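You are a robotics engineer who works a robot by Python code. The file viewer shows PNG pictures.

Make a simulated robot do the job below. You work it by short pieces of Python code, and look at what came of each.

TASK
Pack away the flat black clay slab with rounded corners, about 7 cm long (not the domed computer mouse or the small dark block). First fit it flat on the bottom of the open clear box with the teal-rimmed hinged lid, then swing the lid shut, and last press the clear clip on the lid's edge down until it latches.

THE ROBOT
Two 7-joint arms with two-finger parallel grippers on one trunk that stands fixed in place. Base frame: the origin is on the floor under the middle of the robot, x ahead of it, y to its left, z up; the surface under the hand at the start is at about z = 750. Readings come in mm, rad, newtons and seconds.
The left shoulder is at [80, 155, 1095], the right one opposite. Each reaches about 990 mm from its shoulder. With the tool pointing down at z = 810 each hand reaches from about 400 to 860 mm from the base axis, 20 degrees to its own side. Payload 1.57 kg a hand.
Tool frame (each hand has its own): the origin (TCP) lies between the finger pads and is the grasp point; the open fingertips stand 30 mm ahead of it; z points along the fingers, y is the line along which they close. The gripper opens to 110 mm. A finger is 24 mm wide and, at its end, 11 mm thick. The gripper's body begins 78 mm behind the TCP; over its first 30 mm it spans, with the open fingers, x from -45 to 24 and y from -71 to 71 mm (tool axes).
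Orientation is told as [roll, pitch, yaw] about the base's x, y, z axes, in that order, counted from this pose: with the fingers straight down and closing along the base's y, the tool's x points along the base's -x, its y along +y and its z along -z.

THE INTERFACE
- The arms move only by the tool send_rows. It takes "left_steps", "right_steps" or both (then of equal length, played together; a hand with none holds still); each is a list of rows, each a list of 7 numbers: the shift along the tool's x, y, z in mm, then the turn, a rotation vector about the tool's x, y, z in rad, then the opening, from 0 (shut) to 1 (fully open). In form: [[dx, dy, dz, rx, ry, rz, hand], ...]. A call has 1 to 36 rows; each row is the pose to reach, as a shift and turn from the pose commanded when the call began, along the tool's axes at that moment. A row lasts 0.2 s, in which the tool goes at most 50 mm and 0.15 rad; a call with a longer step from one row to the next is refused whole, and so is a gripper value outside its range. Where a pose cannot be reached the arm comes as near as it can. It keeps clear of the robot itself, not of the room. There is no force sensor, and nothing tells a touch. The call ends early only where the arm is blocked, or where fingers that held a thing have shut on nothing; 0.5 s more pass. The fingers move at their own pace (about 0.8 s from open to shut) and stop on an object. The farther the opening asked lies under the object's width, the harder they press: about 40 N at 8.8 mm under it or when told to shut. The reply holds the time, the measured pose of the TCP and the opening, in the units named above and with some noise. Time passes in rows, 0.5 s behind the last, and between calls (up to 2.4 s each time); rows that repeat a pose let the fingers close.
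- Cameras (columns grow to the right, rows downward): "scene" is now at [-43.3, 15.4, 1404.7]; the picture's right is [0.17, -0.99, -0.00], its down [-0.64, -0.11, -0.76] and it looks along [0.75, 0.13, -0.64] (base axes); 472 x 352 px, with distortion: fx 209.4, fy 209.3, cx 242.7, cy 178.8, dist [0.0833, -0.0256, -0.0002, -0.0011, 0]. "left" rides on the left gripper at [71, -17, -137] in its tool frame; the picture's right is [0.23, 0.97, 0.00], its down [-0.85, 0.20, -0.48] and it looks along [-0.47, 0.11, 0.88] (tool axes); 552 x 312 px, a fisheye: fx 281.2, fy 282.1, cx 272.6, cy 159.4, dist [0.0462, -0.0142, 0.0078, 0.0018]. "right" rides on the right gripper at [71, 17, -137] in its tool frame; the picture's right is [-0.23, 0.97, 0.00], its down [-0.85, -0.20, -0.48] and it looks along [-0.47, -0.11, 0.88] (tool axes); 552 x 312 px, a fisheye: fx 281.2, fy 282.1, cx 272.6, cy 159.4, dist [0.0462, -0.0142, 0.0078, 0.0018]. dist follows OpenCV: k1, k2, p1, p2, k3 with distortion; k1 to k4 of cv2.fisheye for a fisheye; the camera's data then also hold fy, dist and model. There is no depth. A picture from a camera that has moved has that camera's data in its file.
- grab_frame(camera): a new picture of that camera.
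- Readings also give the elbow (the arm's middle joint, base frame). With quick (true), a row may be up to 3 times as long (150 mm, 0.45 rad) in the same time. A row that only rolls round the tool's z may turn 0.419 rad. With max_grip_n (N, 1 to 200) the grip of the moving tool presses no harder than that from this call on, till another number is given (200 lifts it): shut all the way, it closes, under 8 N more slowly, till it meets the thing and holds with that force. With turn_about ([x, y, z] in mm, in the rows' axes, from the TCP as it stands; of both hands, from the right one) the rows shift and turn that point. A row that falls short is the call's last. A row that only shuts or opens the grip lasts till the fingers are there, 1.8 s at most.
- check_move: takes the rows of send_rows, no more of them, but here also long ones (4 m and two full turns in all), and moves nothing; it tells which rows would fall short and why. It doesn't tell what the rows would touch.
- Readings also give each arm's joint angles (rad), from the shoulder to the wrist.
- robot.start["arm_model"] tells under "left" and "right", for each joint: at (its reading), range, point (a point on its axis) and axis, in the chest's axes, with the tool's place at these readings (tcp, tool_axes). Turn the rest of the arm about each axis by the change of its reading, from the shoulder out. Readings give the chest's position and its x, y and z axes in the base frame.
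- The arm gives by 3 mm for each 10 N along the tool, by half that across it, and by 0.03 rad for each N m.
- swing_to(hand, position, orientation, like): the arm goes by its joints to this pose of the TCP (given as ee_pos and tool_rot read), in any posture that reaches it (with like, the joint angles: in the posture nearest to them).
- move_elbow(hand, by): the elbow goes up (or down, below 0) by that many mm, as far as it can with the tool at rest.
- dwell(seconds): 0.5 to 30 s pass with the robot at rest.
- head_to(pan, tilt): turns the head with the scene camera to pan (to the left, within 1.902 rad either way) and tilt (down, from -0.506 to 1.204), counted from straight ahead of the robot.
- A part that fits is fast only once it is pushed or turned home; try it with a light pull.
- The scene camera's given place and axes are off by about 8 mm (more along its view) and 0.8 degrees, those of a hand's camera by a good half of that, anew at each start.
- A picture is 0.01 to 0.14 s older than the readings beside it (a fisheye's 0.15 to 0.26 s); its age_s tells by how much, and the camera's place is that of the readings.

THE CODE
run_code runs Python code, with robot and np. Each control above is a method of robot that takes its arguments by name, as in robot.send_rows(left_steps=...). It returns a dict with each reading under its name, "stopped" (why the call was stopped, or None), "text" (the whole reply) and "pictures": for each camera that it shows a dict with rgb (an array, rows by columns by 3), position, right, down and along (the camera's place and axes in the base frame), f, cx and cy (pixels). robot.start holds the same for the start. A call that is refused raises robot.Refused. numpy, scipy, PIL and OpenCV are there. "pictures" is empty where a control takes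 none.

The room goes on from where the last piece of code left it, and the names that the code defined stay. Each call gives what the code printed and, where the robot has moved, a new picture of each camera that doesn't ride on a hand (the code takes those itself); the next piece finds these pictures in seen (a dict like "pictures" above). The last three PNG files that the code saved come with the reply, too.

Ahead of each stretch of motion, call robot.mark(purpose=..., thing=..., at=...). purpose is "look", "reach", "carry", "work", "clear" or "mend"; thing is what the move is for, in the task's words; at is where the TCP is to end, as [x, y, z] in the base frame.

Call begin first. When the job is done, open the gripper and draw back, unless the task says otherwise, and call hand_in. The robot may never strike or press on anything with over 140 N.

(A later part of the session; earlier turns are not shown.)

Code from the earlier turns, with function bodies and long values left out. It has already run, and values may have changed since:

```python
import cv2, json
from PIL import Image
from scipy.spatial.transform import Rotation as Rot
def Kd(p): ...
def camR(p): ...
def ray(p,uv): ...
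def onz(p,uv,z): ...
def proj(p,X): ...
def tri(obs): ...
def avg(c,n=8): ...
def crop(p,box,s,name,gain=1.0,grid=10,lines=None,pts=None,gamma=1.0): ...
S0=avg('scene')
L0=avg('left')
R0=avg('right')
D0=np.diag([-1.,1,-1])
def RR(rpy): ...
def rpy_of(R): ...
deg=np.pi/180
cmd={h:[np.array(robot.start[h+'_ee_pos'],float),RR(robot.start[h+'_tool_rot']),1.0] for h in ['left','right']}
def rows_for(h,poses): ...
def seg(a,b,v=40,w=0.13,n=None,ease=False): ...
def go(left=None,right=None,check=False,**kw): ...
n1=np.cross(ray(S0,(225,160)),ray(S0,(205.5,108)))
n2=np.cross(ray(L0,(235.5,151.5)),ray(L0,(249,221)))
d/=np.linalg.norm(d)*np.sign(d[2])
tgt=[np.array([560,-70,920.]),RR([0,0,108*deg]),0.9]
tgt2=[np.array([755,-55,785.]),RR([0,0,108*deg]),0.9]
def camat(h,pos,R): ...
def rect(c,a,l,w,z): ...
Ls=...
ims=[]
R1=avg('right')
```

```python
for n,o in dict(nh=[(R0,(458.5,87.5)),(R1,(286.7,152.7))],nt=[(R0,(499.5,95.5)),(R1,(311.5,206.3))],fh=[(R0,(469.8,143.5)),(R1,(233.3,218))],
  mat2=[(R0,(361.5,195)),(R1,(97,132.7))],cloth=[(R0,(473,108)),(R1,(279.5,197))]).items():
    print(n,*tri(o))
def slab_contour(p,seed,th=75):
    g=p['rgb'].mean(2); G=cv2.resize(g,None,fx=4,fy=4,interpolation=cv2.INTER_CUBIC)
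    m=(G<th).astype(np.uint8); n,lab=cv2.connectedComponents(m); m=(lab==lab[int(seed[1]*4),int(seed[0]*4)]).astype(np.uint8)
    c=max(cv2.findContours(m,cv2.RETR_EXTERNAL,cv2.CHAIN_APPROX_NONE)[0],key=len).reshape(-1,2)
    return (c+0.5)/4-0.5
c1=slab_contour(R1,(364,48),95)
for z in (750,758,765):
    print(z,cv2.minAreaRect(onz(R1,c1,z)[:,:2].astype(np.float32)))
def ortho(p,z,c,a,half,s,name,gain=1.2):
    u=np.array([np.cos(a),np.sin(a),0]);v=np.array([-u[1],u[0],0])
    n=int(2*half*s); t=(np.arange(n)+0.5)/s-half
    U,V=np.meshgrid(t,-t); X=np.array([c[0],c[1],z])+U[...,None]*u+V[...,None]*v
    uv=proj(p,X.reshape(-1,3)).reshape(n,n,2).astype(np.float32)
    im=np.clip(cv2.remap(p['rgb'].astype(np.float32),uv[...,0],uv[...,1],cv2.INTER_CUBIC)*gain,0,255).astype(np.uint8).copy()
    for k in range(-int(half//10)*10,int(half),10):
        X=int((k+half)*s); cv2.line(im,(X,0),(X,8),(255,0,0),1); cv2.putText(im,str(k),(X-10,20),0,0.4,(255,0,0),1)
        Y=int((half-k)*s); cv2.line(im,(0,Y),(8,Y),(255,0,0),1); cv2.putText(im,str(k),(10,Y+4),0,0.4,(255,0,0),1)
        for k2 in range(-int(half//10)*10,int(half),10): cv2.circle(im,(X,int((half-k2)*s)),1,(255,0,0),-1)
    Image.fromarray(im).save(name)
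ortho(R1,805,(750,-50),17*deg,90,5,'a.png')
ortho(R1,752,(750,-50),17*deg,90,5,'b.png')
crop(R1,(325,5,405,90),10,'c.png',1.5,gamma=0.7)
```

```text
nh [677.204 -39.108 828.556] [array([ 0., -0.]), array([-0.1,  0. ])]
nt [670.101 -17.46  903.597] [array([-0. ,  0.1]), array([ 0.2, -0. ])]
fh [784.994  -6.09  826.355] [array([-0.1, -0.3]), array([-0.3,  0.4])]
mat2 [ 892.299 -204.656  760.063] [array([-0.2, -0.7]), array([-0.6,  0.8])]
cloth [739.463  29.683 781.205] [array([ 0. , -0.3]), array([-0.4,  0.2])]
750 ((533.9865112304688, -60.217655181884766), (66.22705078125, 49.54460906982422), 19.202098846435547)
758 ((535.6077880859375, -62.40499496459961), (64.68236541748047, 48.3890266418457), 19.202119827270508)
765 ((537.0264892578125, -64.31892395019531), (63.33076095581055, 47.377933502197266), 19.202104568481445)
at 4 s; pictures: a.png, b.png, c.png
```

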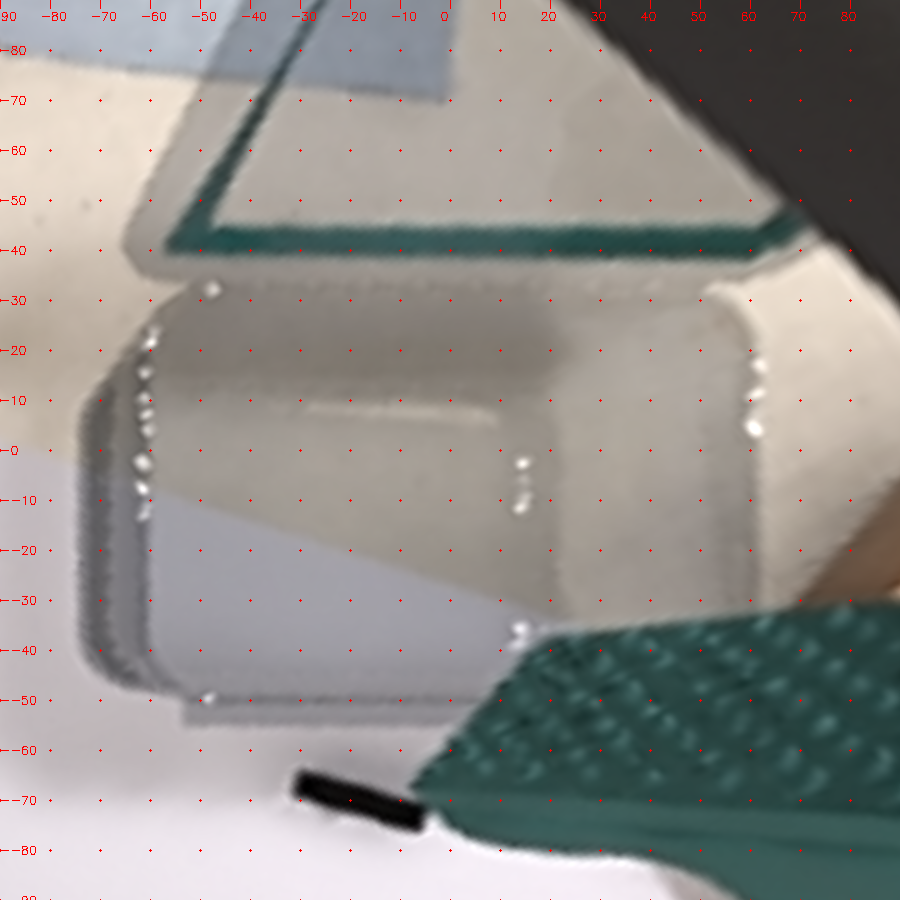

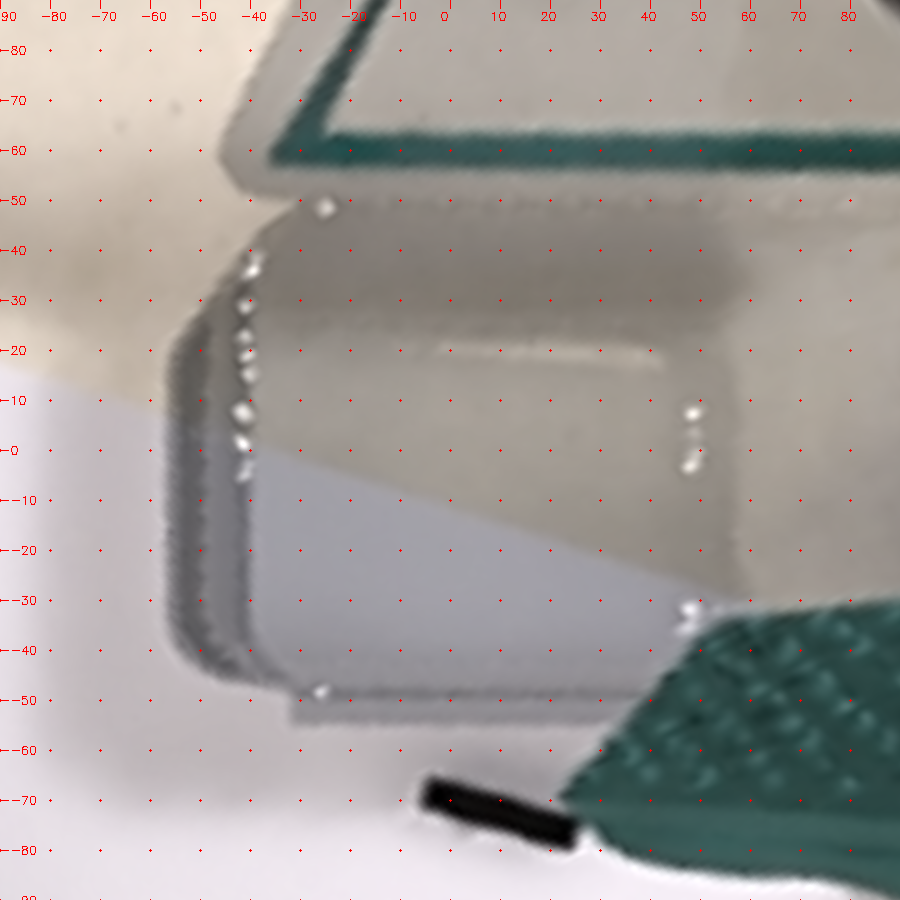

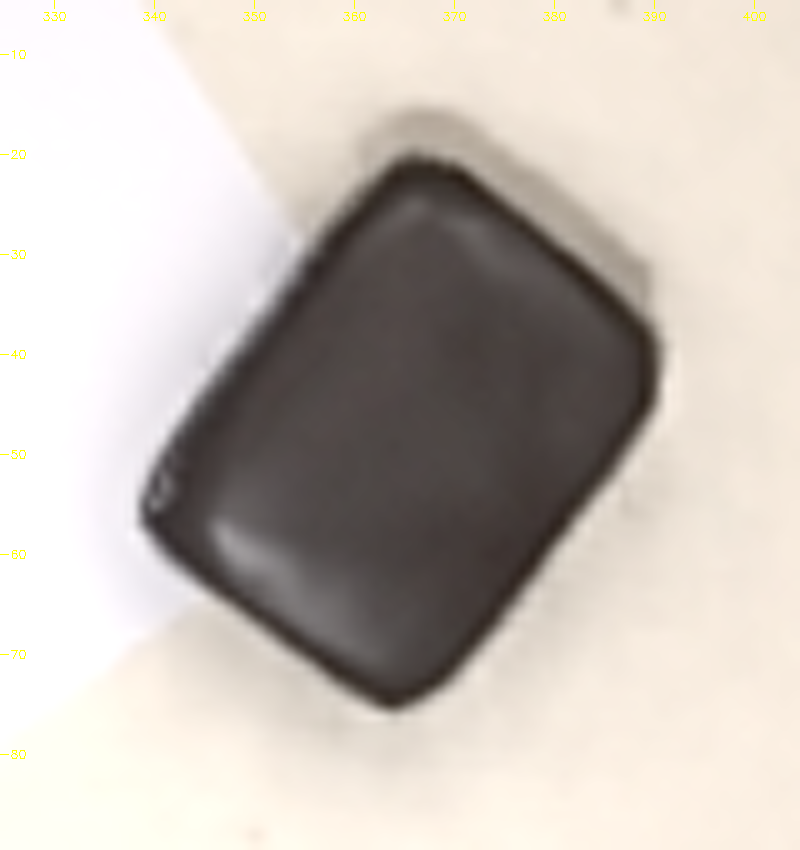

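```python
robot.mark(purpose='reach',thing='flat black clay slab',at=[536,-62,835])
r=go(right=seg(cmd['right'],[np.array([536,-62,835.]),RR([0,0,109*deg]),0.82],v=45,w=0.14,ease=True))
R2=avg('right'); S2=avg('scene')
crop(R2,(0,0,552,312),3,'a.png',1.2,grid=20)
crop(R2,(0,20,170,290),5,'b.png',1.3)
```

```text
right cmd [536. -62. 835.] [0.    0.    1.902] got [534.8, -63.6, 834.6] [0.004, -0.002, 1.898] 91.1 q [0.024, 0.726, 0.269, 2.018, -0.679, 0.548, -1.11] elbow [369.4, -195.1, 1360.7]
stopped None t 5.6
at 6 s; pictures: scene, a.png, b.png
```

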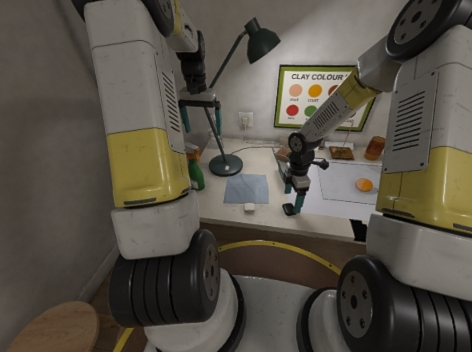

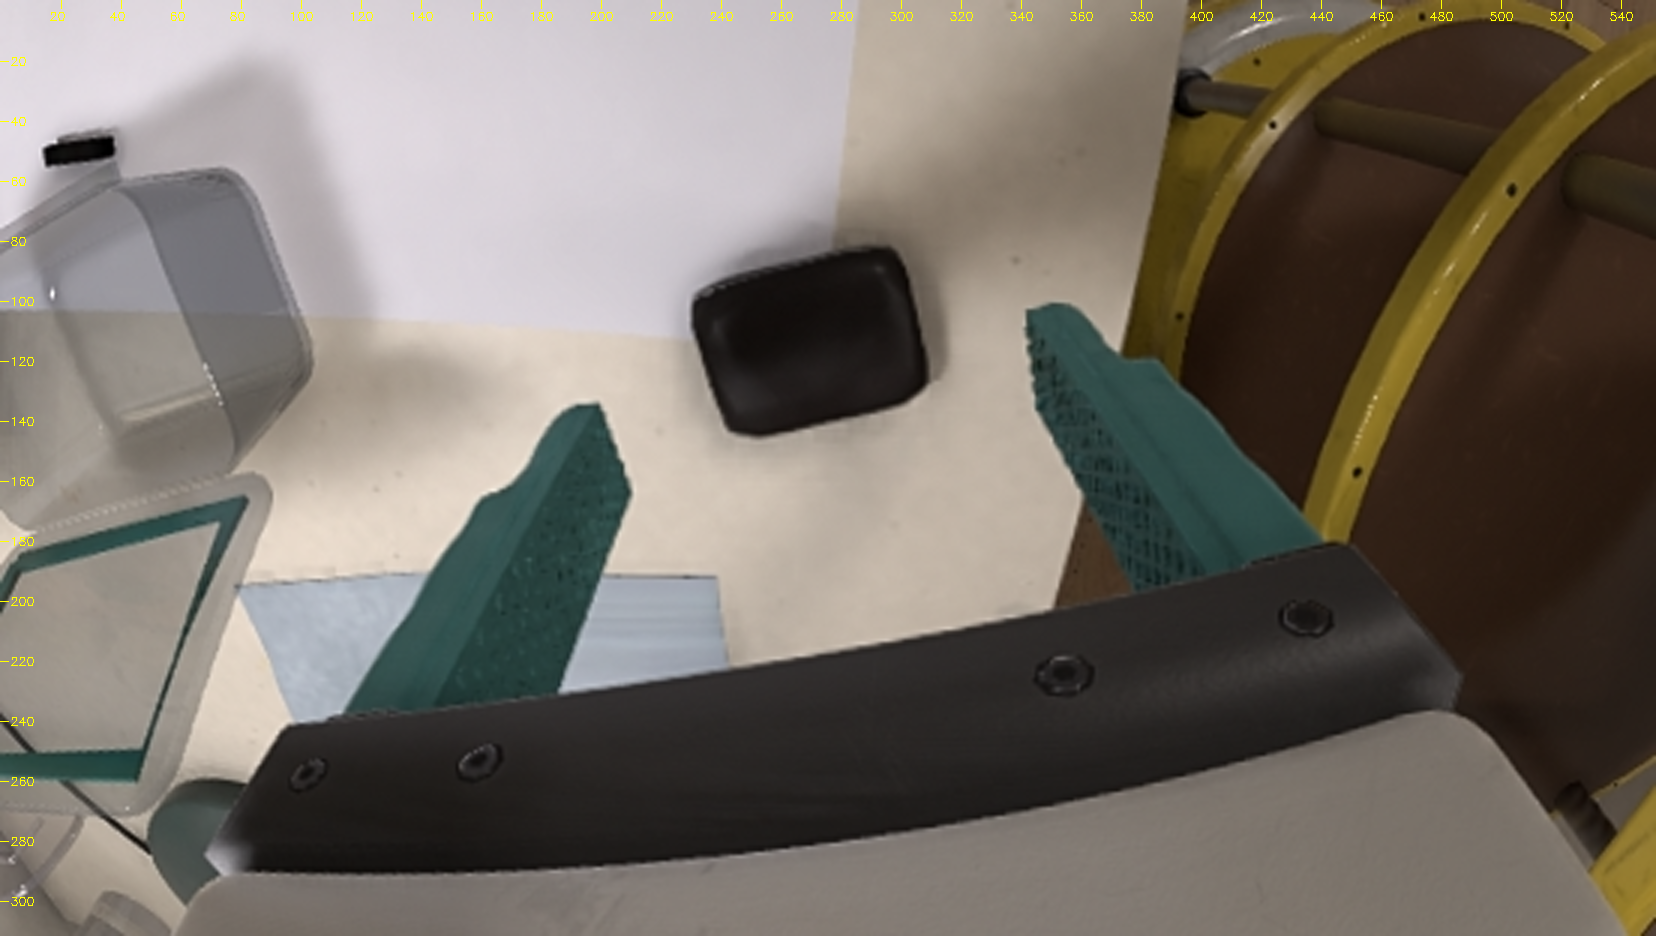

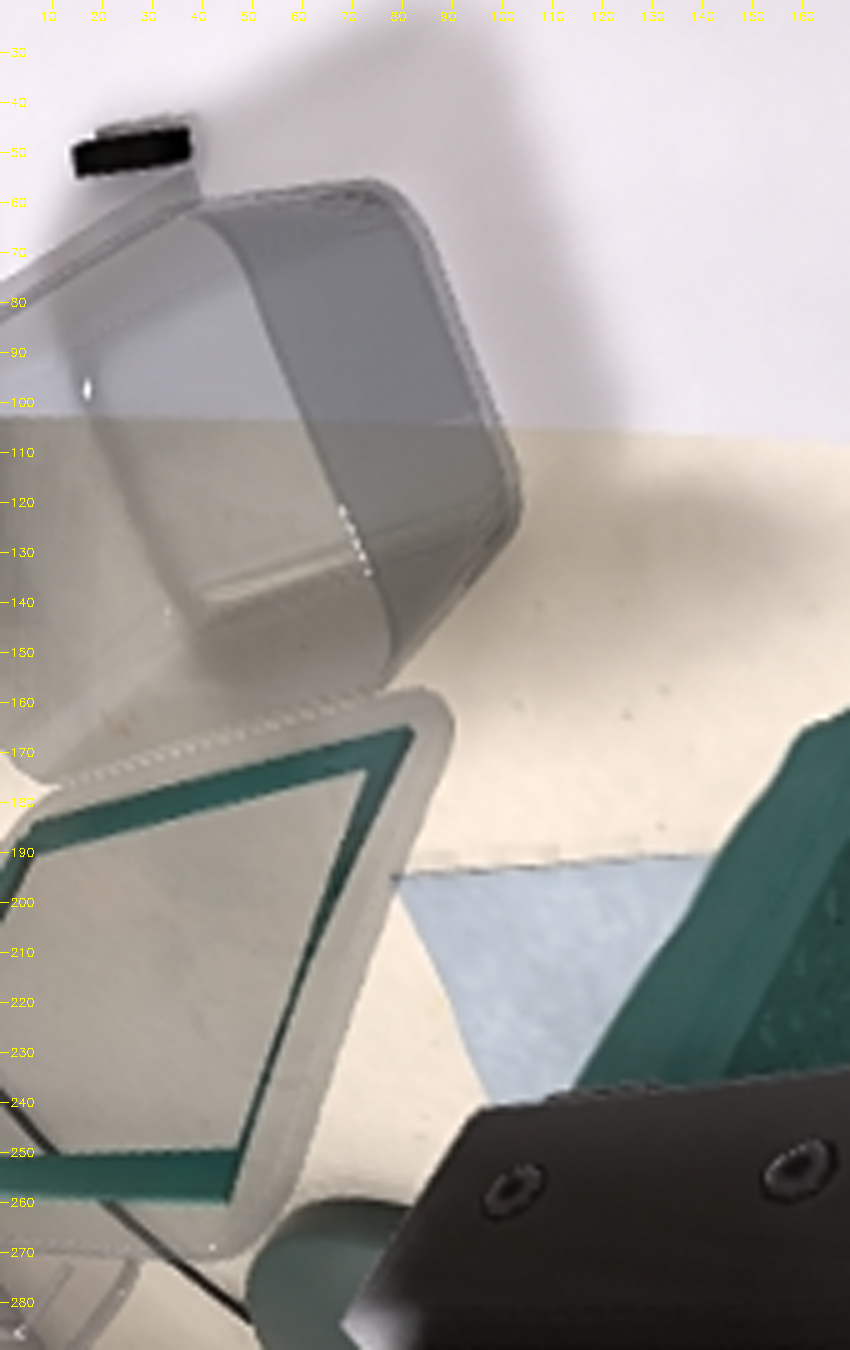

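```python
from scipy.optimize import least_squares
views={'R0':(R0,'r'),'R1':(R1,'r'),'R2':(R2,'r'),'L0':(L0,'l'),'S0':(S0,'s')}
F={'nh':{'R0':(458.5,87.5),'R1':(286.7,152.7),'R2':(82.3,164.7),'L0':(65.5,68)},
'nt':{'R0':(499.5,95.5),'R1':(311.5,206.3),'R2':(45.7,260),'L0':(47.5,77),'S0':(278.3,163.5)},
'fh':{'R0':(469.8,143.5),'R1':(233.3,218),'R2':(6,184.5),'L0':(85,134)},
'ft':{'R0':(505.8,156.5),'L0':(73,155),'S0':(271.7,147)},
'mat1':{'R0':(348.7,61.5),'L0':(18.3,24),'S0':(322.5,198.5)},
'mat2':{'R0':(361.5,195),'L0':(32,151),'S0':(316.3,161),'R1':(97,132.7)},
'cloth':{'R0':(473,108),'L0':(124,103),'S0':(265.3,174.5),'R1':(279.5,197),'R2':(78.5,195)},
'cloth2':{'R2':(238.5,191.8),'R0':(461,11.7),'S0':(268.3,203.3)},
'st1':{'R1':(195.5,122),'R2':(37.7,48),'L0':(51.5,99)},
'st2':{'R1':(180,135.5),'R2':(14.5,52),'L0':(54,113.5)},
'sp1':{'R2':(125,162.5),'R1':(301.3,147),'R0':(453.7,74.7)},
'sp2':{'R2':(132.7,157.7),'R1':(304,139.3)},
'sp3':{'R2':(338.3,86.3),'R1':(386.6,5)},
}
plane={'cloth':1,'cloth2':1,'sp1':0,'sp2':0,'sp3':0,'mat1':1.5,'mat2':1.5}
def corr(p,d):
    q=dict(p);R=camR(p);q['position']=p['position']+R@d[:3];R=R@Rot.from_rotvec(d[3:6]).as_matrix()
    q['right'],q['down'],q['along']=R.T;return q
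def BA(views,F,plane,verbose=True,extra=None):
    vn=list(views);fn=list(F)
    X0=np.array([tri([(views[v][0],uv) for v,uv in F[f].items()])[0] for f in fn])
    def unpack(x):
        M={'r':x[0:6],'l':x[6:12],'s':x[12:18]};z=x[18];V=x[19:19+6*len(vn)].reshape(-1,6);X=x[19+6*len(vn):].reshape(-1,3)
        return M,z,V,X,{v:corr(views[v][0],M[views[v][1]]+V[i]) for i,v in enumerate(vn)}
    def res(x):
        M,z,V,X,C=unpack(x);o=[]
        for k,(a,b) in {'r':(3,.005),'l':(3,.005),'s':(7,.01)}.items(): o+=[M[k][:3]/a,M[k][3:]/b]
        o+=[V[:,:3].ravel()/0.5,V[:,3:].ravel()/0.0015,[(z-750)/8]]
        for i,f in enumerate(fn):
            for v,uv in F[f].items(): o.append((proj(C[v],X[i])-uv)/0.5)
            if f in plane:o.append([(X[i,2]-z-plane[f])/(0.3+plane[f])])
        if extra: o+=extra(M,C)
        return np.concatenate(o)
    s=least_squares(res,np.r_[np.zeros(18),750,np.zeros(6*len(vn)),X0.ravel()],x_scale='jac',loss='soft_l1',f_scale=2)
    M,z,V,X,C=unpack(s.x); sd=np.sqrt(np.diag(np.linalg.inv(s.jac.T@s.jac)))
    if verbose:
        print(M,'z',z,'sd',sd[:6],sd[18],'cost',s.cost)
        for i,f in enumerate(fn): print(f,X[i].round(1),{v:(proj(C[v],X[i])-uv).round(1).tolist() for v,uv in F[f].items()})
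    return M,z,dict(zip(fn,X)),C
M,zt,XP,C=BA(views,F,plane)
c2=slab_contour(R2,(270,112),85)
for z in (750,758,765,772):
    print(z,cv2.minAreaRect(onz(C['R1'],c1,z)[:,:2].astype(np.float32)),cv2.minAreaRect(onz(C['R2'],c2,z)[:,:2].astype(np.float32)))
rd=robot.grab_frame(camera='right');print(rd['text'])
```

```text
{'r': array([ 0.15 , -0.754,  0.768, -0.001, -0.002, -0.006]), 'l': array([ 0.852,  0.692, -1.361, -0.004, -0.005,  0.004]), 's': array([-4.679,  1.558, -0.325, -0.01 , -0.008,  0.008])} z 748.811272057107 sd [1.182 1.539 2.095 0.003 0.003 0.004] 3.051893553848558 cost 31.473109820485107
nh [682.2 -30.2 809. ] {'R0': [-0.5, 0.3], 'R1': [-0.3, 0.2], 'R2': [0.1, 0.3], 'L0': [0.0, -0.7]}
nt [676.   -2.9 883.1] {'R0': [-0.3, 0.1], 'R1': [0.0, -0.2], 'R2': [0.1, 0.1], 'L0': [0.1, 0.1], 'S0': [-0.0, -1.2]}
fh [793.    3.8 809.7] {'R0': [0.1, 0.2], 'R1': [0.5, -0.6], 'R2': [-0.2, 0.0], 'L0': [0.0, 0.5]}
ft [786.6  30.9 883.4] {'R0': [0.1, 0.3], 'L0': [0.0, -0.1], 'S0': [0.1, 0.4]}
mat1 [ 625.  -201.9  750.8] {'R0': [-0.0, 0.0], 'L0': [0.0, 0.0], 'S0': [-0.1, 0.2]}
mat2 [ 900.9 -203.4  748.7] {'R0': [-0.0, 0.1], 'L0': [-0.4, -0.1], 'S0': [0.1, 0.2], 'R1': [0.1, 0.2]}
cloth [750.6  50.1 749.8] {'R0': [0.2, -0.5], 'L0': [-0.1, 0.4], 'S0': [-0.1, -0.0], 'R1': [0.7, 0.3], 'R2': [-0.3, -0.7]}
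cloth2 [562.   21.1 749.9] {'R2': [-0.4, 0.1], 'R0': [-0.3, -0.7], 'S0': [-0.0, 0.1]}
st1 [ 765.3 -115.   750.9] {'R1': [0.3, -0.3], 'R2': [-0.8, -0.2], 'L0': [0.9, -0.4]}
st2 [ 796.2 -113.9  753.1] {'R1': [0.4, 0.8], 'R2': [0.4, -0.5], 'L0': [-0.5, 0.4]}
sp1 [677.8   1.  748.8] {'R2': [0.1, 0.0], 'R1': [-0.2, -0.1], 'R0': [0.2, -0.0]}
sp2 [668.1  -5.7 748.8] {'R2': [0.0, -0.2], 'R1': [0.1, 0.2]}
sp3 [485.1 -90.1 748.8] {'R2': [0.3, 0.3], 'R1': [-0.8, -0.0]}
750 ((534.3399658203125, -60.84796142578125), (65.85425567626953, 49.257694244384766), 19.672773361206055) ((537.0567626953125, -62.58766174316406), (67.70121002197266, 53.38457107543945), 21.772001266479492)
758 ((535.94970703125, -63.018585205078125), (64.3114242553711, 48.1036491394043), 19.67272186279297) ((537.2850952148438, -65.32843780517578), (65.26653289794922, 51.46472930908203), 21.77208137512207)
765 ((537.3582763671875, -64.91795349121094), (62.96141815185547, 47.09387969970703), 19.67276954650879) ((537.48486328125, -67.7266845703125), (63.136173248291016, 49.78493881225586), 21.77183723449707)
772 ((538.7667846679688, -66.81724548339844), (61.61138916015625, 46.08407974243164), 19.672773361206055) ((537.6846313476562, -70.12481689453125), (61.005863189697266, 48.10511016845703), 21.77195930480957)
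taken
at 6 s; pictures: none, as the robot has not moved
```

```python
from scipy.spatial import ConvexHull
def se_pts(x):
    cx,cy,a,l,w,h,e1,e2=x
    th,ph=np.meshgrid(np.linspace(0,2*np.pi,96,endpoint=False),np.linspace(-np.pi/2,np.pi/2,25))
    f=lambda t,e:np.sign(t)*np.abs(t)**e
    U=l/2*f(np.cos(ph),e1)*f(np.cos(th),e2);V=w/2*f(np.cos(ph),e1)*f(np.sin(th),e2);Z=h/2*f(np.sin(ph),e1)+h/2+749.3
    return np.stack([cx+U*np.cos(a)-V*np.sin(a),cy+U*np.sin(a)+V*np.cos(a),Z],-1).reshape(-1,3)
dirs=np.stack([np.cos(np.linspace(0,2*np.pi,90,endpoint=False)),np.sin(np.linspace(0,2*np.pi,90,endpoint=False))])
def rs(x):
    X=se_pts(x);return np.concatenate([(proj(C[v],X)@dirs).max(0)-(c@dirs).max(0) for v,c in (('R1',c1),('R2',c2))])
s=least_squares(rs,[537,-64,.35,65,48,15,.4,.3],x_scale='jac');print(s.x,s.x[2]/deg,np.std(s.fun)); slab=s.x
ab=np.arctan2(*(XP['fh']-XP['nh'])[[1,0]]);ub=np.array([np.cos(ab),np.sin(ab),0]);vb=np.array([-ub[1],ub[0],0]);ez=np.array([0,0,1.])
print(ab/deg,(XP['fh']+XP['nh'])/2, (XP['nt']-XP['nh'])@vb,(XP['nt']-XP['nh'])[2])
def fingers(pos,R,w):
    out=[]
    for s in (1,-1):
        out.append(np.array([pos+R@np.array(q) for q in [(12,s*w/2,-30),(12,s*w/2,30),(12,s*(w/2+11),30),(12,s*w/2,30),(-12,s*w/2,30),(-12,s*w/2,-30)]]))
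    return out
bc=np.array([750,-50,0.])-9*vb
boxL=[rect(bc,ab,123,83,804),rect(bc,ab,113,72,750)]
crop(C['R2'],(0,20,400,290),4,'a.png',1.3,lines=boxL+fingers(np.array(r['right_ee_pos']),RR(r['right_tool_rot']),91.1)+[rect(slab,slab[2],slab[3],slab[4],757)],grid=20)
crop(C['R1'],(160,70,330,250),6,'b.png',1.3,lines=boxL)
crop(C['L0'],(15,45,125,185),7,'c.png',1.4,lines=boxL);print(bc)
```

```text
[537.39  -64.069   0.392  64.832  47.923  12.894   0.276   0.498] 22.464736885569934 1.0956361793927503
17.039696812061305 [737.598 -13.216 809.344] 27.90347555394674 74.10217801148633
[752.637 -58.605   0.   ]
at 6 s; pictures: a.png, b.png, c.png
```

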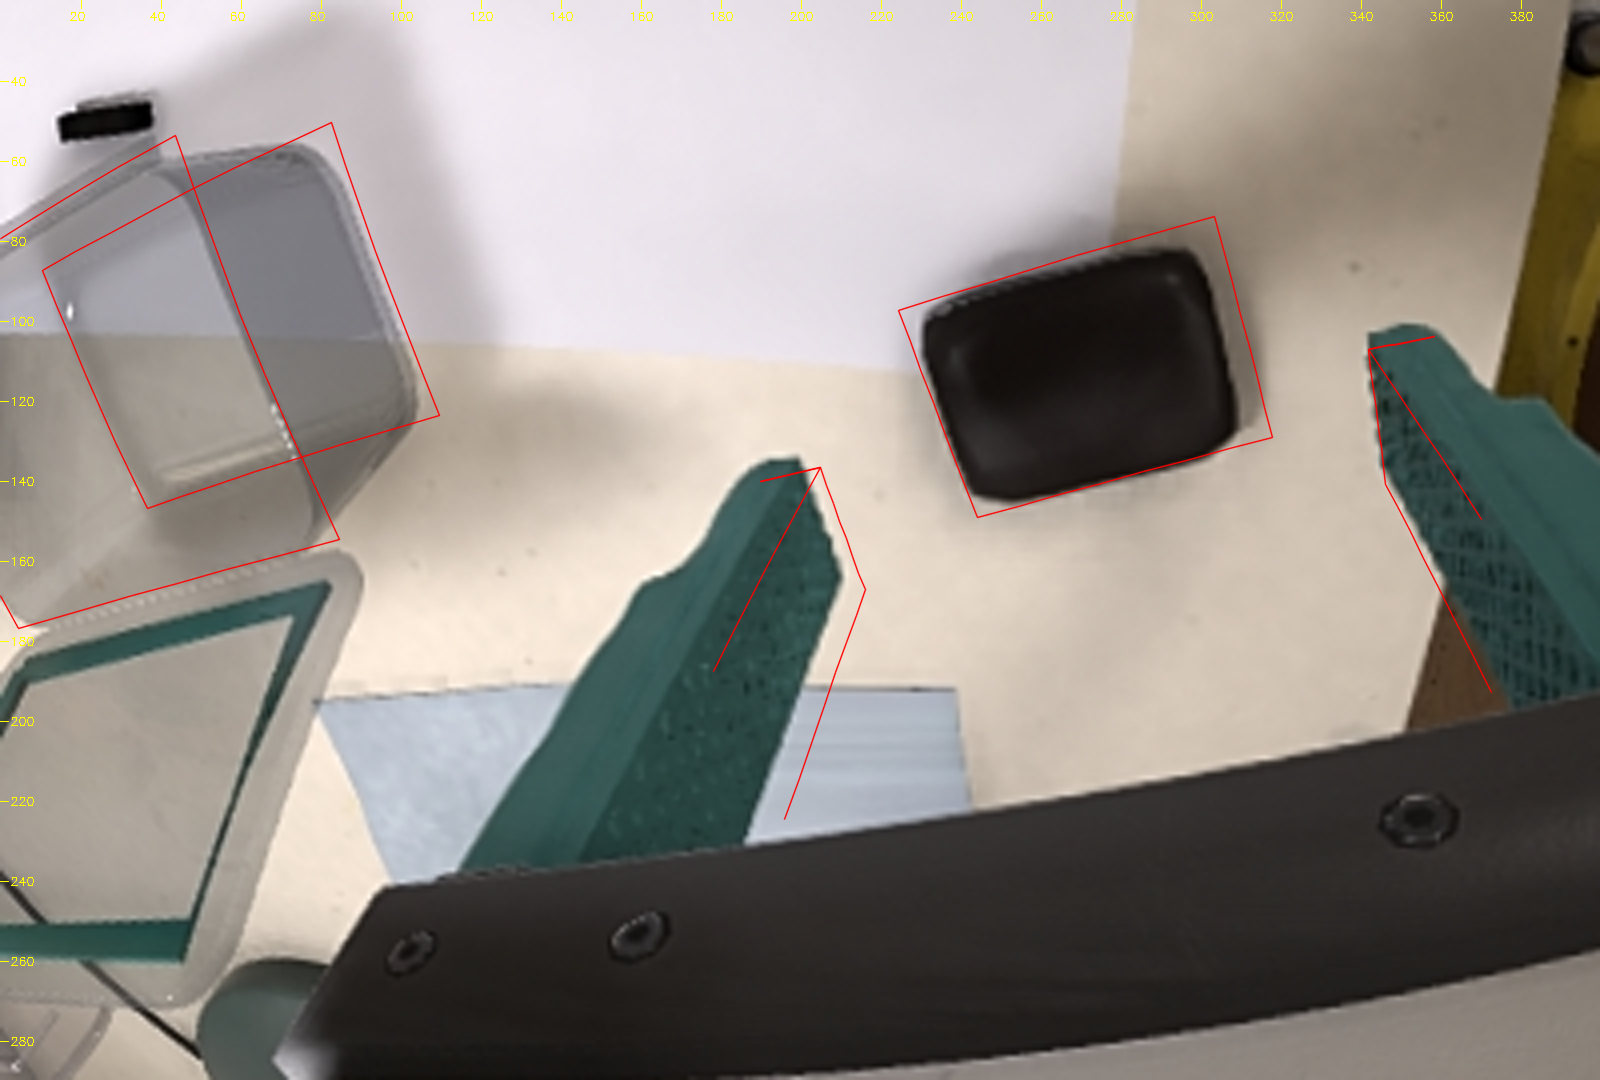

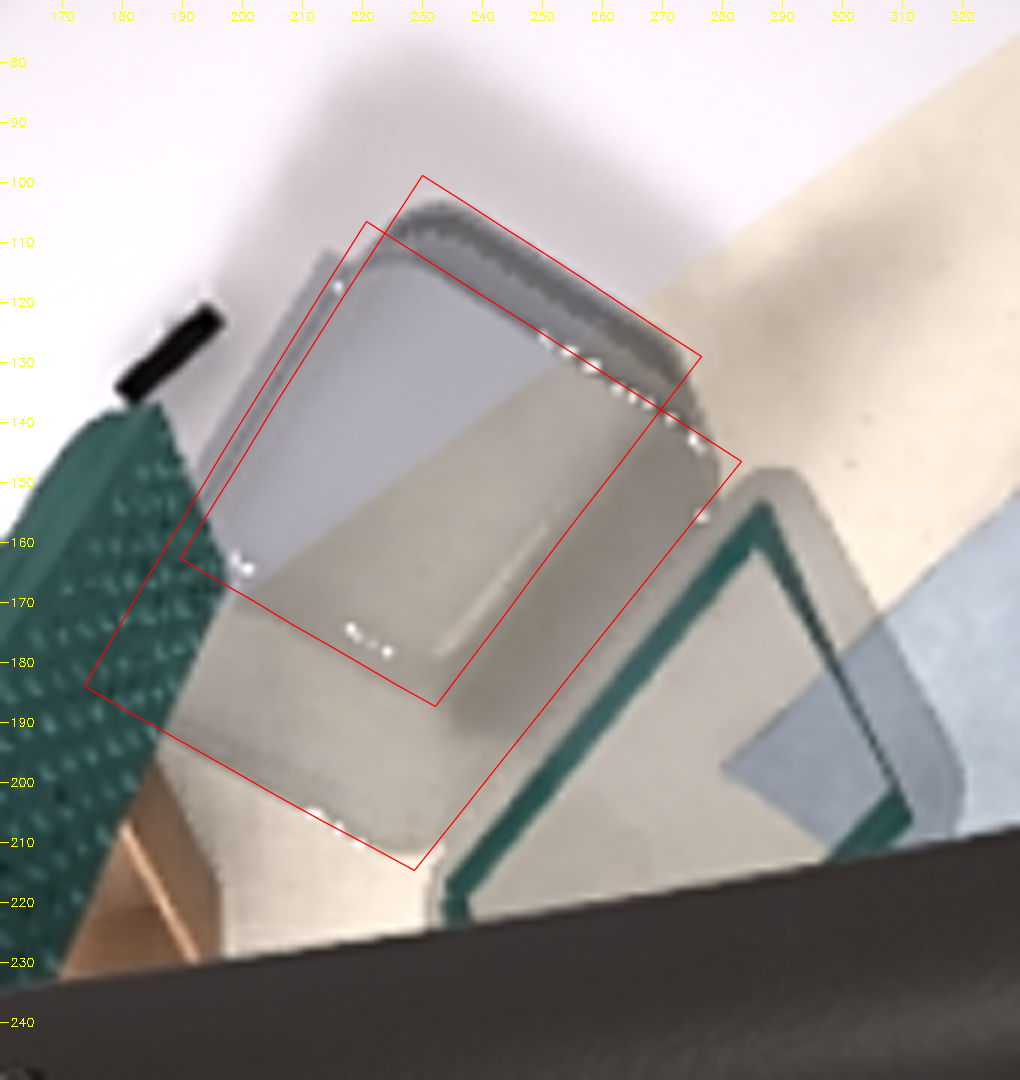

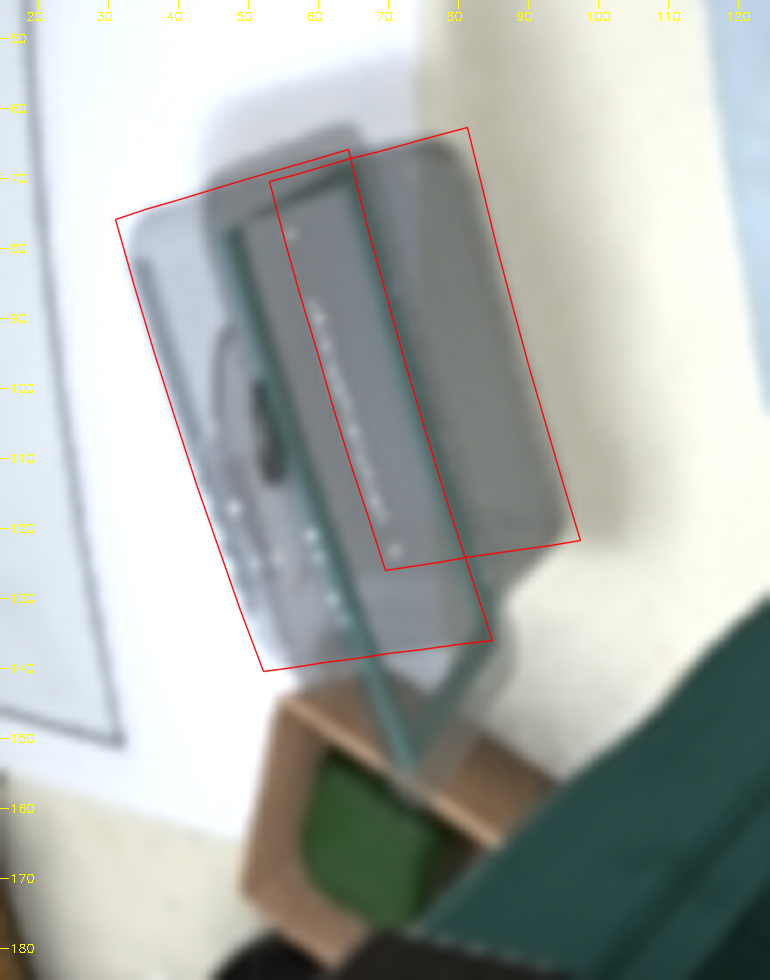

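```python
def onplane(p,uv,P0,n):
    v=np.atleast_2d(ray(p,uv));o=p['position'];return o+v*(((P0-o)@n)/(v@n))[:,None]
pos=np.array(r['right_ee_pos']);Rt=RR(r['right_tool_rot'])
print('cam in tool',(R2['position']-pos)@Rt, camR(R2).T@Rt)
for uv in [[(341.7,102.5),(350,100.5),(358,102.5),(366,111),(373,119),(386,120),(401,135),(420,157),(440,180),(412,187)],[(199,134.3),(192,134.5),(183,140),(174,155),(168,162),(160,165),(150,183),(132,208),(115,236),(144,236)]]:
    print((onplane(C['R2'],uv,pos+12*Rt[:,0],Rt[:,0])-pos)@Rt)
c2=slab_contour(R2,(270,112),75);c1=slab_contour(R1,(364,48),85)
s=least_squares(rs,[537,-64,.35,65,48,15,.4,.3],x_scale='jac');print(s.x,s.x[2]/deg,np.std(s.fun)); slab=s.x
crop(C['R2'],(220,65,325,160),8,'a.png',1.3,lines=[rect(slab,slab[2],slab[3],slab[4],757),(onz(C['R2'],c2[::5],757),(0,255,0))],gamma=0.7)
crop(C['R1'],(325,5,405,90),8,'b.png',1.3,lines=[rect(slab,slab[2],slab[3],slab[4],757),(onz(C['R1'],c1[::5],757),(0,255,0))],gamma=0.7)
```

```text
cam in tool [  73.002   16.449 -138.482] [[-0.227  0.974  0.003]
 [-0.856 -0.198 -0.478]
 [-0.465 -0.111  0.878]]
[[ 12.     47.488  38.181]
 [ 12.     53.389  38.975]
 [ 12.     57.073  32.255]
 [ 12.     57.321  15.343]
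 [ 12.     57.316   1.989]
 [ 12.     63.272  -2.545]
 [ 12.     63.623 -22.499]
 [ 12.     63.19  -44.353]
 [ 12.     63.224 -61.817]
 [ 12.     51.828 -61.96 ]]
[[ 12.    -51.335  36.485]
 [ 12.    -57.574  39.535]
 [ 12.    -62.557  32.835]
 [ 12.    -61.656  10.271]
 [ 12.    -62.814   1.838]
 [ 12.    -67.756   0.127]
 [ 12.    -66.098 -19.933]
 [ 12.    -67.416 -41.402]
 [ 12.    -67.18  -61.06 ]
 [ 12.    -50.657 -63.148]]
[538.54  -63.596   0.359  60.124  45.976  17.215   0.541   0.382] 20.567957234807807 0.4916485572521203
at 6 s; pictures: a.png, b.png
```

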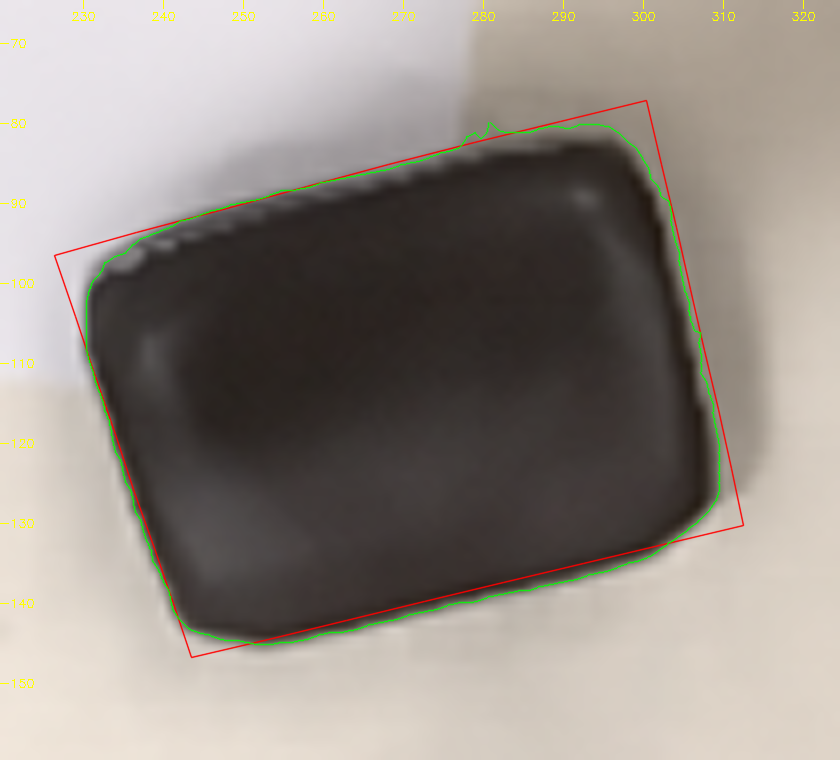

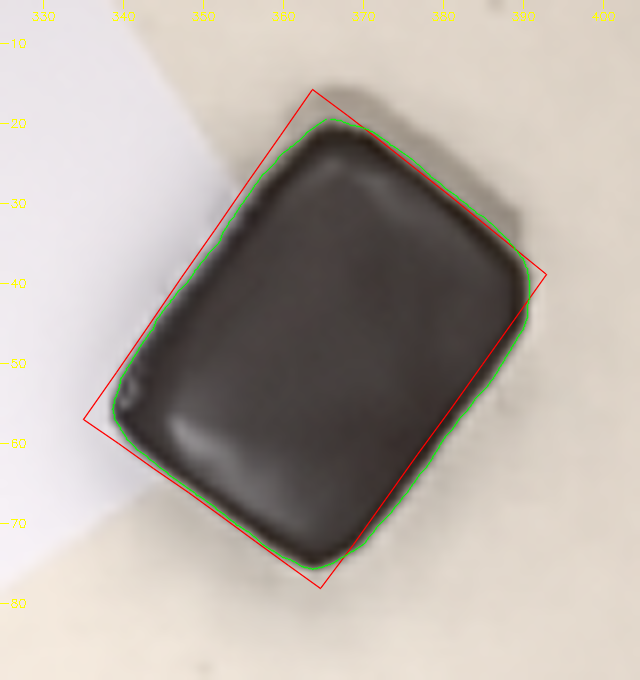

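```python
print(rd.keys())
ps=np.array(robot.start['right_ee_pos']);Rs=RR(robot.start['right_tool_rot'])
print((R0['position']-ps)@Rs, camR(R0).T@Rs)
psl=np.array(robot.start['left_ee_pos']);Rsl=RR(robot.start['left_tool_rot'])
print((L0['position']-psl)@Rsl, camR(L0).T@Rsl)
def toolcam(h):
    s=1 if h=='right' else -1
    p=dict(R0 if h=='right' else L0);p['position']=np.array([71,16.6*s,-137.])
    p['right']=np.array([-0.2275*s,0.9738,0]);p['down']=np.array([-0.8548,-0.1997*s,-0.479]);p['along']=np.array([-0.4665,-0.109*s,0.878]);return p
def tool_from_cam(p,h):
    t=toolcam(h);R=camR(p)@camR(t).T;return p['position']-R@t['position'],R
for v in (R0,R1,R2): 
    a,b=tool_from_cam(v,'right');print(a,rpy_of(b))
crop(R1,(165,120,215,180),12,'a.png',1.5);crop(R0,(335,85,395,145),12,'b.png',1.8);crop(R2,(170,90,380,180),7,'c.png',1.5)
```

```text
dict_keys(['stopped', 'text', 'taken', 'pictures'])
[  71.021   16.007 -136.413] [[-0.229  0.973  0.   ]
 [-0.854 -0.201 -0.479]
 [-0.466 -0.11   0.878]]
[  71.986  -16.193 -134.973] [[ 0.227  0.974  0.   ]
 [-0.855  0.199 -0.478]
 [-0.466  0.108  0.878]]
[ 602.186 -322.973 1076.938] [ 0.001  0.001 -0.001]
[649.211 -97.384 955.921] [-0.005  0.002  1.132]
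[535.943 -65.564 835.996] [ 0.002 -0.     1.898]
at 6 s; pictures: a.png, b.png, c.png
```

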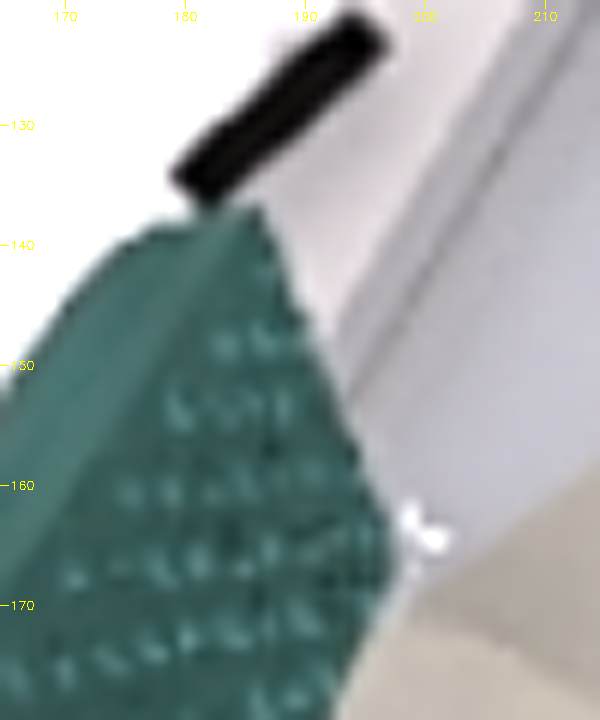

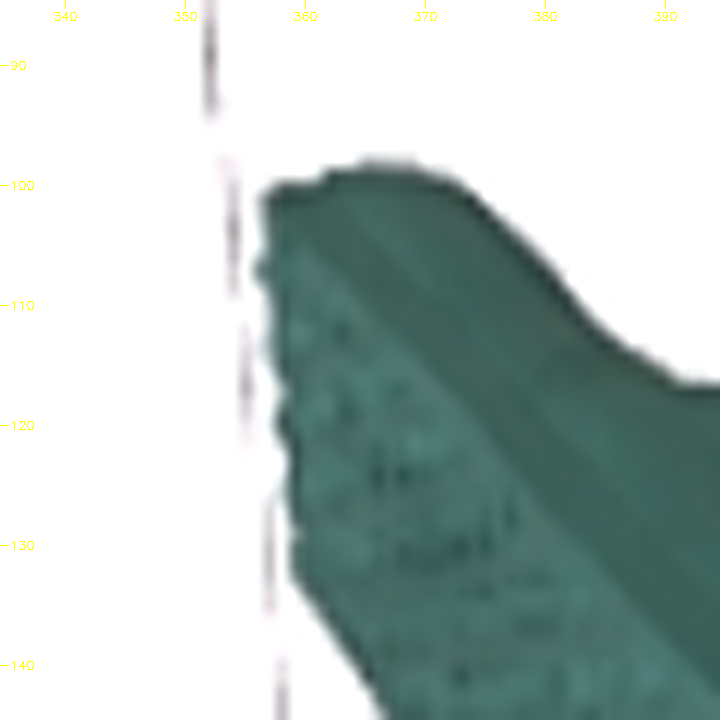

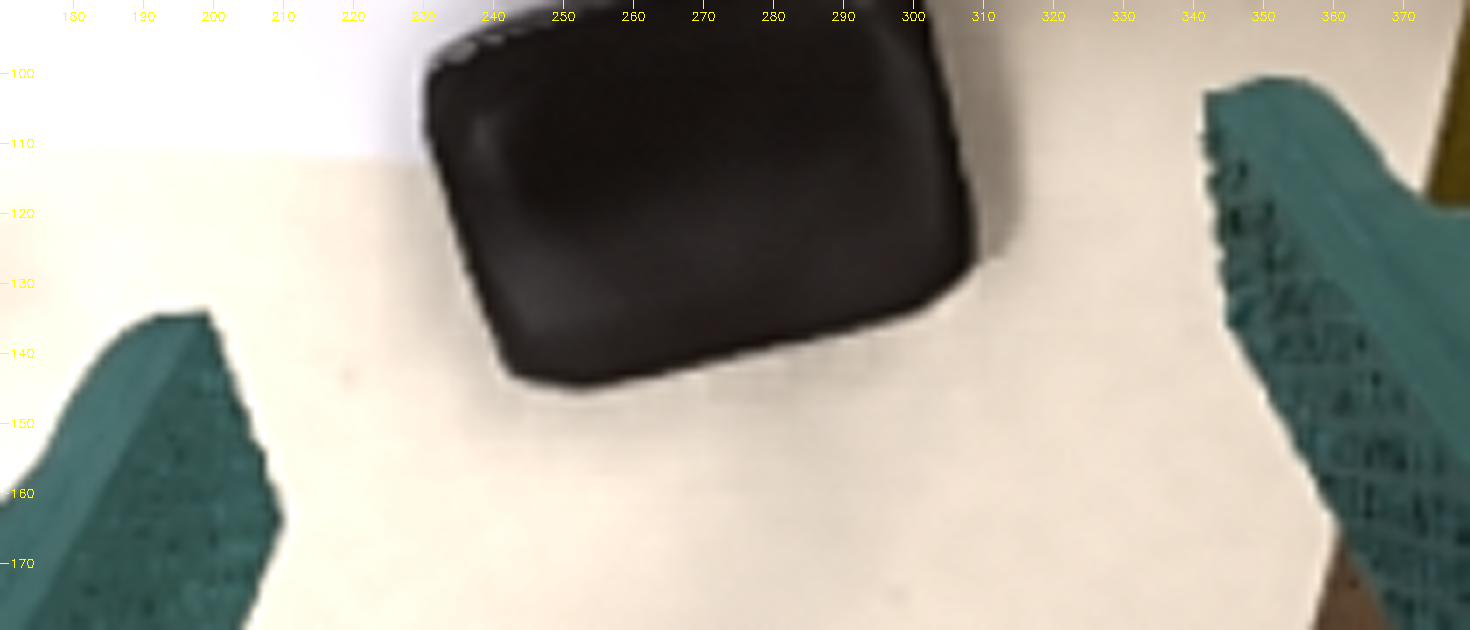

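```python
tips={'r':[((12,-55,30),(186,136.4)),((-12,-55,30),(197.8,166)),((12,55,30),(356.2,100.2)),((-12,55,30),(359.2,133)),((12,-45.5,30),(199.2,134)),((-12,-45.5,30),(210.2,164)),((12,45.5,30),(341.5,102.5)),((-12,45.5,30),(345,135.7))]}
def extra(M,C):
    t=corr(toolcam('right'),M['r']);return [(proj(t,X)-uv)/1.5 for X,uv in tips['r']]
import inspect
def BA(views,F,plane,verbose=True,extra=None):
    vn=list(views);fn=list(F)
    X0=np.array([tri([(views[v][0],uv) for v,uv in F[f].items()])[0] for f in fn])
    def unpack(x):
        M={'r':x[0:6],'l':x[6:12],'s':x[12:18]};z=x[18];V=x[19:19+6*len(vn)].reshape(-1,6);X=x[19+6*len(vn):].reshape(-1,3)
        return M,z,V,X,{v:corr(views[v][0],M[views[v][1]]+V[i]) for i,v in enumerate(vn)}
    def res(x):
        M,z,V,X,C=unpack(x);o=[]
        for k,(a,b) in {'r':(4,.006),'l':(4,.006),'s':(7,.01)}.items(): o+=[M[k][:3]/a,M[k][3:]/b]
        o+=[V[:,:3].ravel()/1.0,V[:,3:].ravel()/0.002,[(z-750)/5]]
        for i,f in enumerate(fn):
            for v,uv in F[f].items(): o.append((proj(C[v],X[i])-uv)/0.5)
            if f in plane:o.append([(X[i,2]-z-plane[f])/(0.3+plane[f])])
        if extra: o+=extra(M,C)
        return np.concatenate(o)
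    s=least_squares(res,np.r_[np.zeros(18),750,np.zeros(6*len(vn)),X0.ravel()],x_scale='jac',loss='soft_l1',f_scale=2)
    M,z,V,X,C=unpack(s.x); sd=np.sqrt(np.diag(np.linalg.inv(s.jac.T@s.jac)))
    if verbose:
        print(M,'z',z,'sd',sd[:6],sd[18],'cost',s.cost);print(V)
        for i,f in enumerate(fn): print(f,X[i].round(1),{v:(proj(C[v],X[i])-uv).round(1).tolist() for v,uv in F[f].items()})
    return M,z,dict(zip(fn,X)),C
M,zt,XP,C=BA(views,F,plane,extra=extra);print(np.array(extra(M,C))*1.5)
s=least_squares(rs,[537,-64,.35,65,48,15,.4,.3],x_scale='jac');print(s.x,s.x[2]/deg,np.std(s.fun)); slab=s.x
```

```text
{'r': array([ 0.059,  0.039,  3.556,  0.001,  0.   , -0.007]), 'l': array([ 1.235,  0.121, -0.299, -0.004, -0.004,  0.004]), 's': array([-4.168,  1.649,  0.439, -0.011, -0.009,  0.008])} z 747.4394066037188 sd [0.667 0.651 1.108 0.003 0.003 0.003] 2.403063198321249 cost 28.714609983084813
[[-0.465 -0.323 -0.166  0.001 -0.    -0.001]
 [ 0.982  0.02   1.107 -0.001  0.002 -0.003]
 [-0.893 -0.239 -1.559  0.001 -0.003  0.004]
 [ 0.076  0.008 -0.019 -0.    -0.     0.   ]
 [-0.082  0.033  0.009 -0.    -0.     0.   ]]
nh [682.  -29.2 807.7] {'R0': [-0.3, 0.3], 'R1': [-0.3, 0.1], 'R2': [0.1, 0.2], 'L0': [0.0, -0.6]}
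nt [675.8  -2.1 881.6] {'R0': [-0.1, 0.0], 'R1': [0.1, -0.2], 'R2': [-0.0, 0.0], 'L0': [0.1, 0.1], 'S0': [-0.0, -1.1]}
fh [792.5   4.8 808.2] {'R0': [0.1, 0.1], 'R1': [0.3, -0.5], 'R2': [-0.2, 0.0], 'L0': [0.0, 0.4]}
ft [786.3  31.8 881.9] {'R0': [0.1, 0.3], 'L0': [0.0, -0.1], 'S0': [0.1, 0.5]}
mat1 [ 625.1 -201.1  749.2] {'R0': [-0.0, -0.1], 'L0': [-0.0, 0.2], 'S0': [-0.1, 0.2]}
mat2 [ 900.3 -201.4  747.3] {'R0': [0.2, 0.1], 'L0': [-0.3, -0.2], 'S0': [-0.0, 0.2], 'R1': [-0.1, 0.1]}
cloth [750.1  51.  748.4] {'R0': [0.1, -0.4], 'L0': [-0.1, 0.3], 'S0': [-0.1, 0.0], 'R1': [0.6, 0.4], 'R2': [-0.2, -0.6]}
cloth2 [562.1  22.  748.5] {'R2': [-0.3, 0.1], 'R0': [-0.3, -0.5], 'S0': [-0.0, 0.1]}
st1 [ 764.8 -113.6  749.8] {'R1': [0.2, -0.4], 'R2': [-0.7, -0.0], 'L0': [0.9, -0.4]}
st2 [ 795.7 -112.6  752. ] {'R1': [0.2, 0.7], 'R2': [0.4, -0.3], 'L0': [-0.6, 0.4]}
sp1 [677.6   1.9 747.4] {'R2': [0.2, 0.0], 'R1': [-0.2, -0.1], 'R0': [0.2, 0.1]}
sp2 [668.   -4.7 747.5] {'R2': [0.0, -0.2], 'R1': [0.1, 0.2]}
sp3 [485.5 -89.1 747.4] {'R2': [0.2, 0.3], 'R1': [-0.5, -0.1]}
[[ 0.416 -0.745]
 [ 0.67   0.838]
 [-0.801 -0.635]
 [-0.15   1.525]
 [ 0.441 -1.513]
 [ 1.003  0.221]
 [-0.908 -0.151]
 [ 0.043  1.583]]
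[538.794 -62.311   0.36   60.177  46.097  13.062   0.415   0.384] 20.59814829105644 0.43901976663019626
at 6 s; pictures: none, as the robot has not moved
```

```python
g=[np.array([538.5,-62,782.]),RR([0,0,110.5*deg]),0.72]
robot.mark(purpose='reach',thing='flat black clay slab',at=g[0].tolist())
r=go(right=seg(cmd['right'],g,n=5,ease=True)+[[g[0],g[1],0.0]],max_grip_n=15)
R3=avg('right',4);rg=r
crop(R3,(0,0,552,312),3,'a.png',1.4,grid=20)
```

```text
right cmd [538.5 -62.  782. ] [0.    0.    1.929] got [540.6, -63.2, 781.9] [-0.001, 0.001, 1.931] 58.3 q [-0.016, 0.841, 0.195, 1.99, -0.756, 0.452, -1.077] elbow [396.3, -180.7, 1327.0]
stopped None t 9.2
at 9 s; pictures: scene, a.png
```

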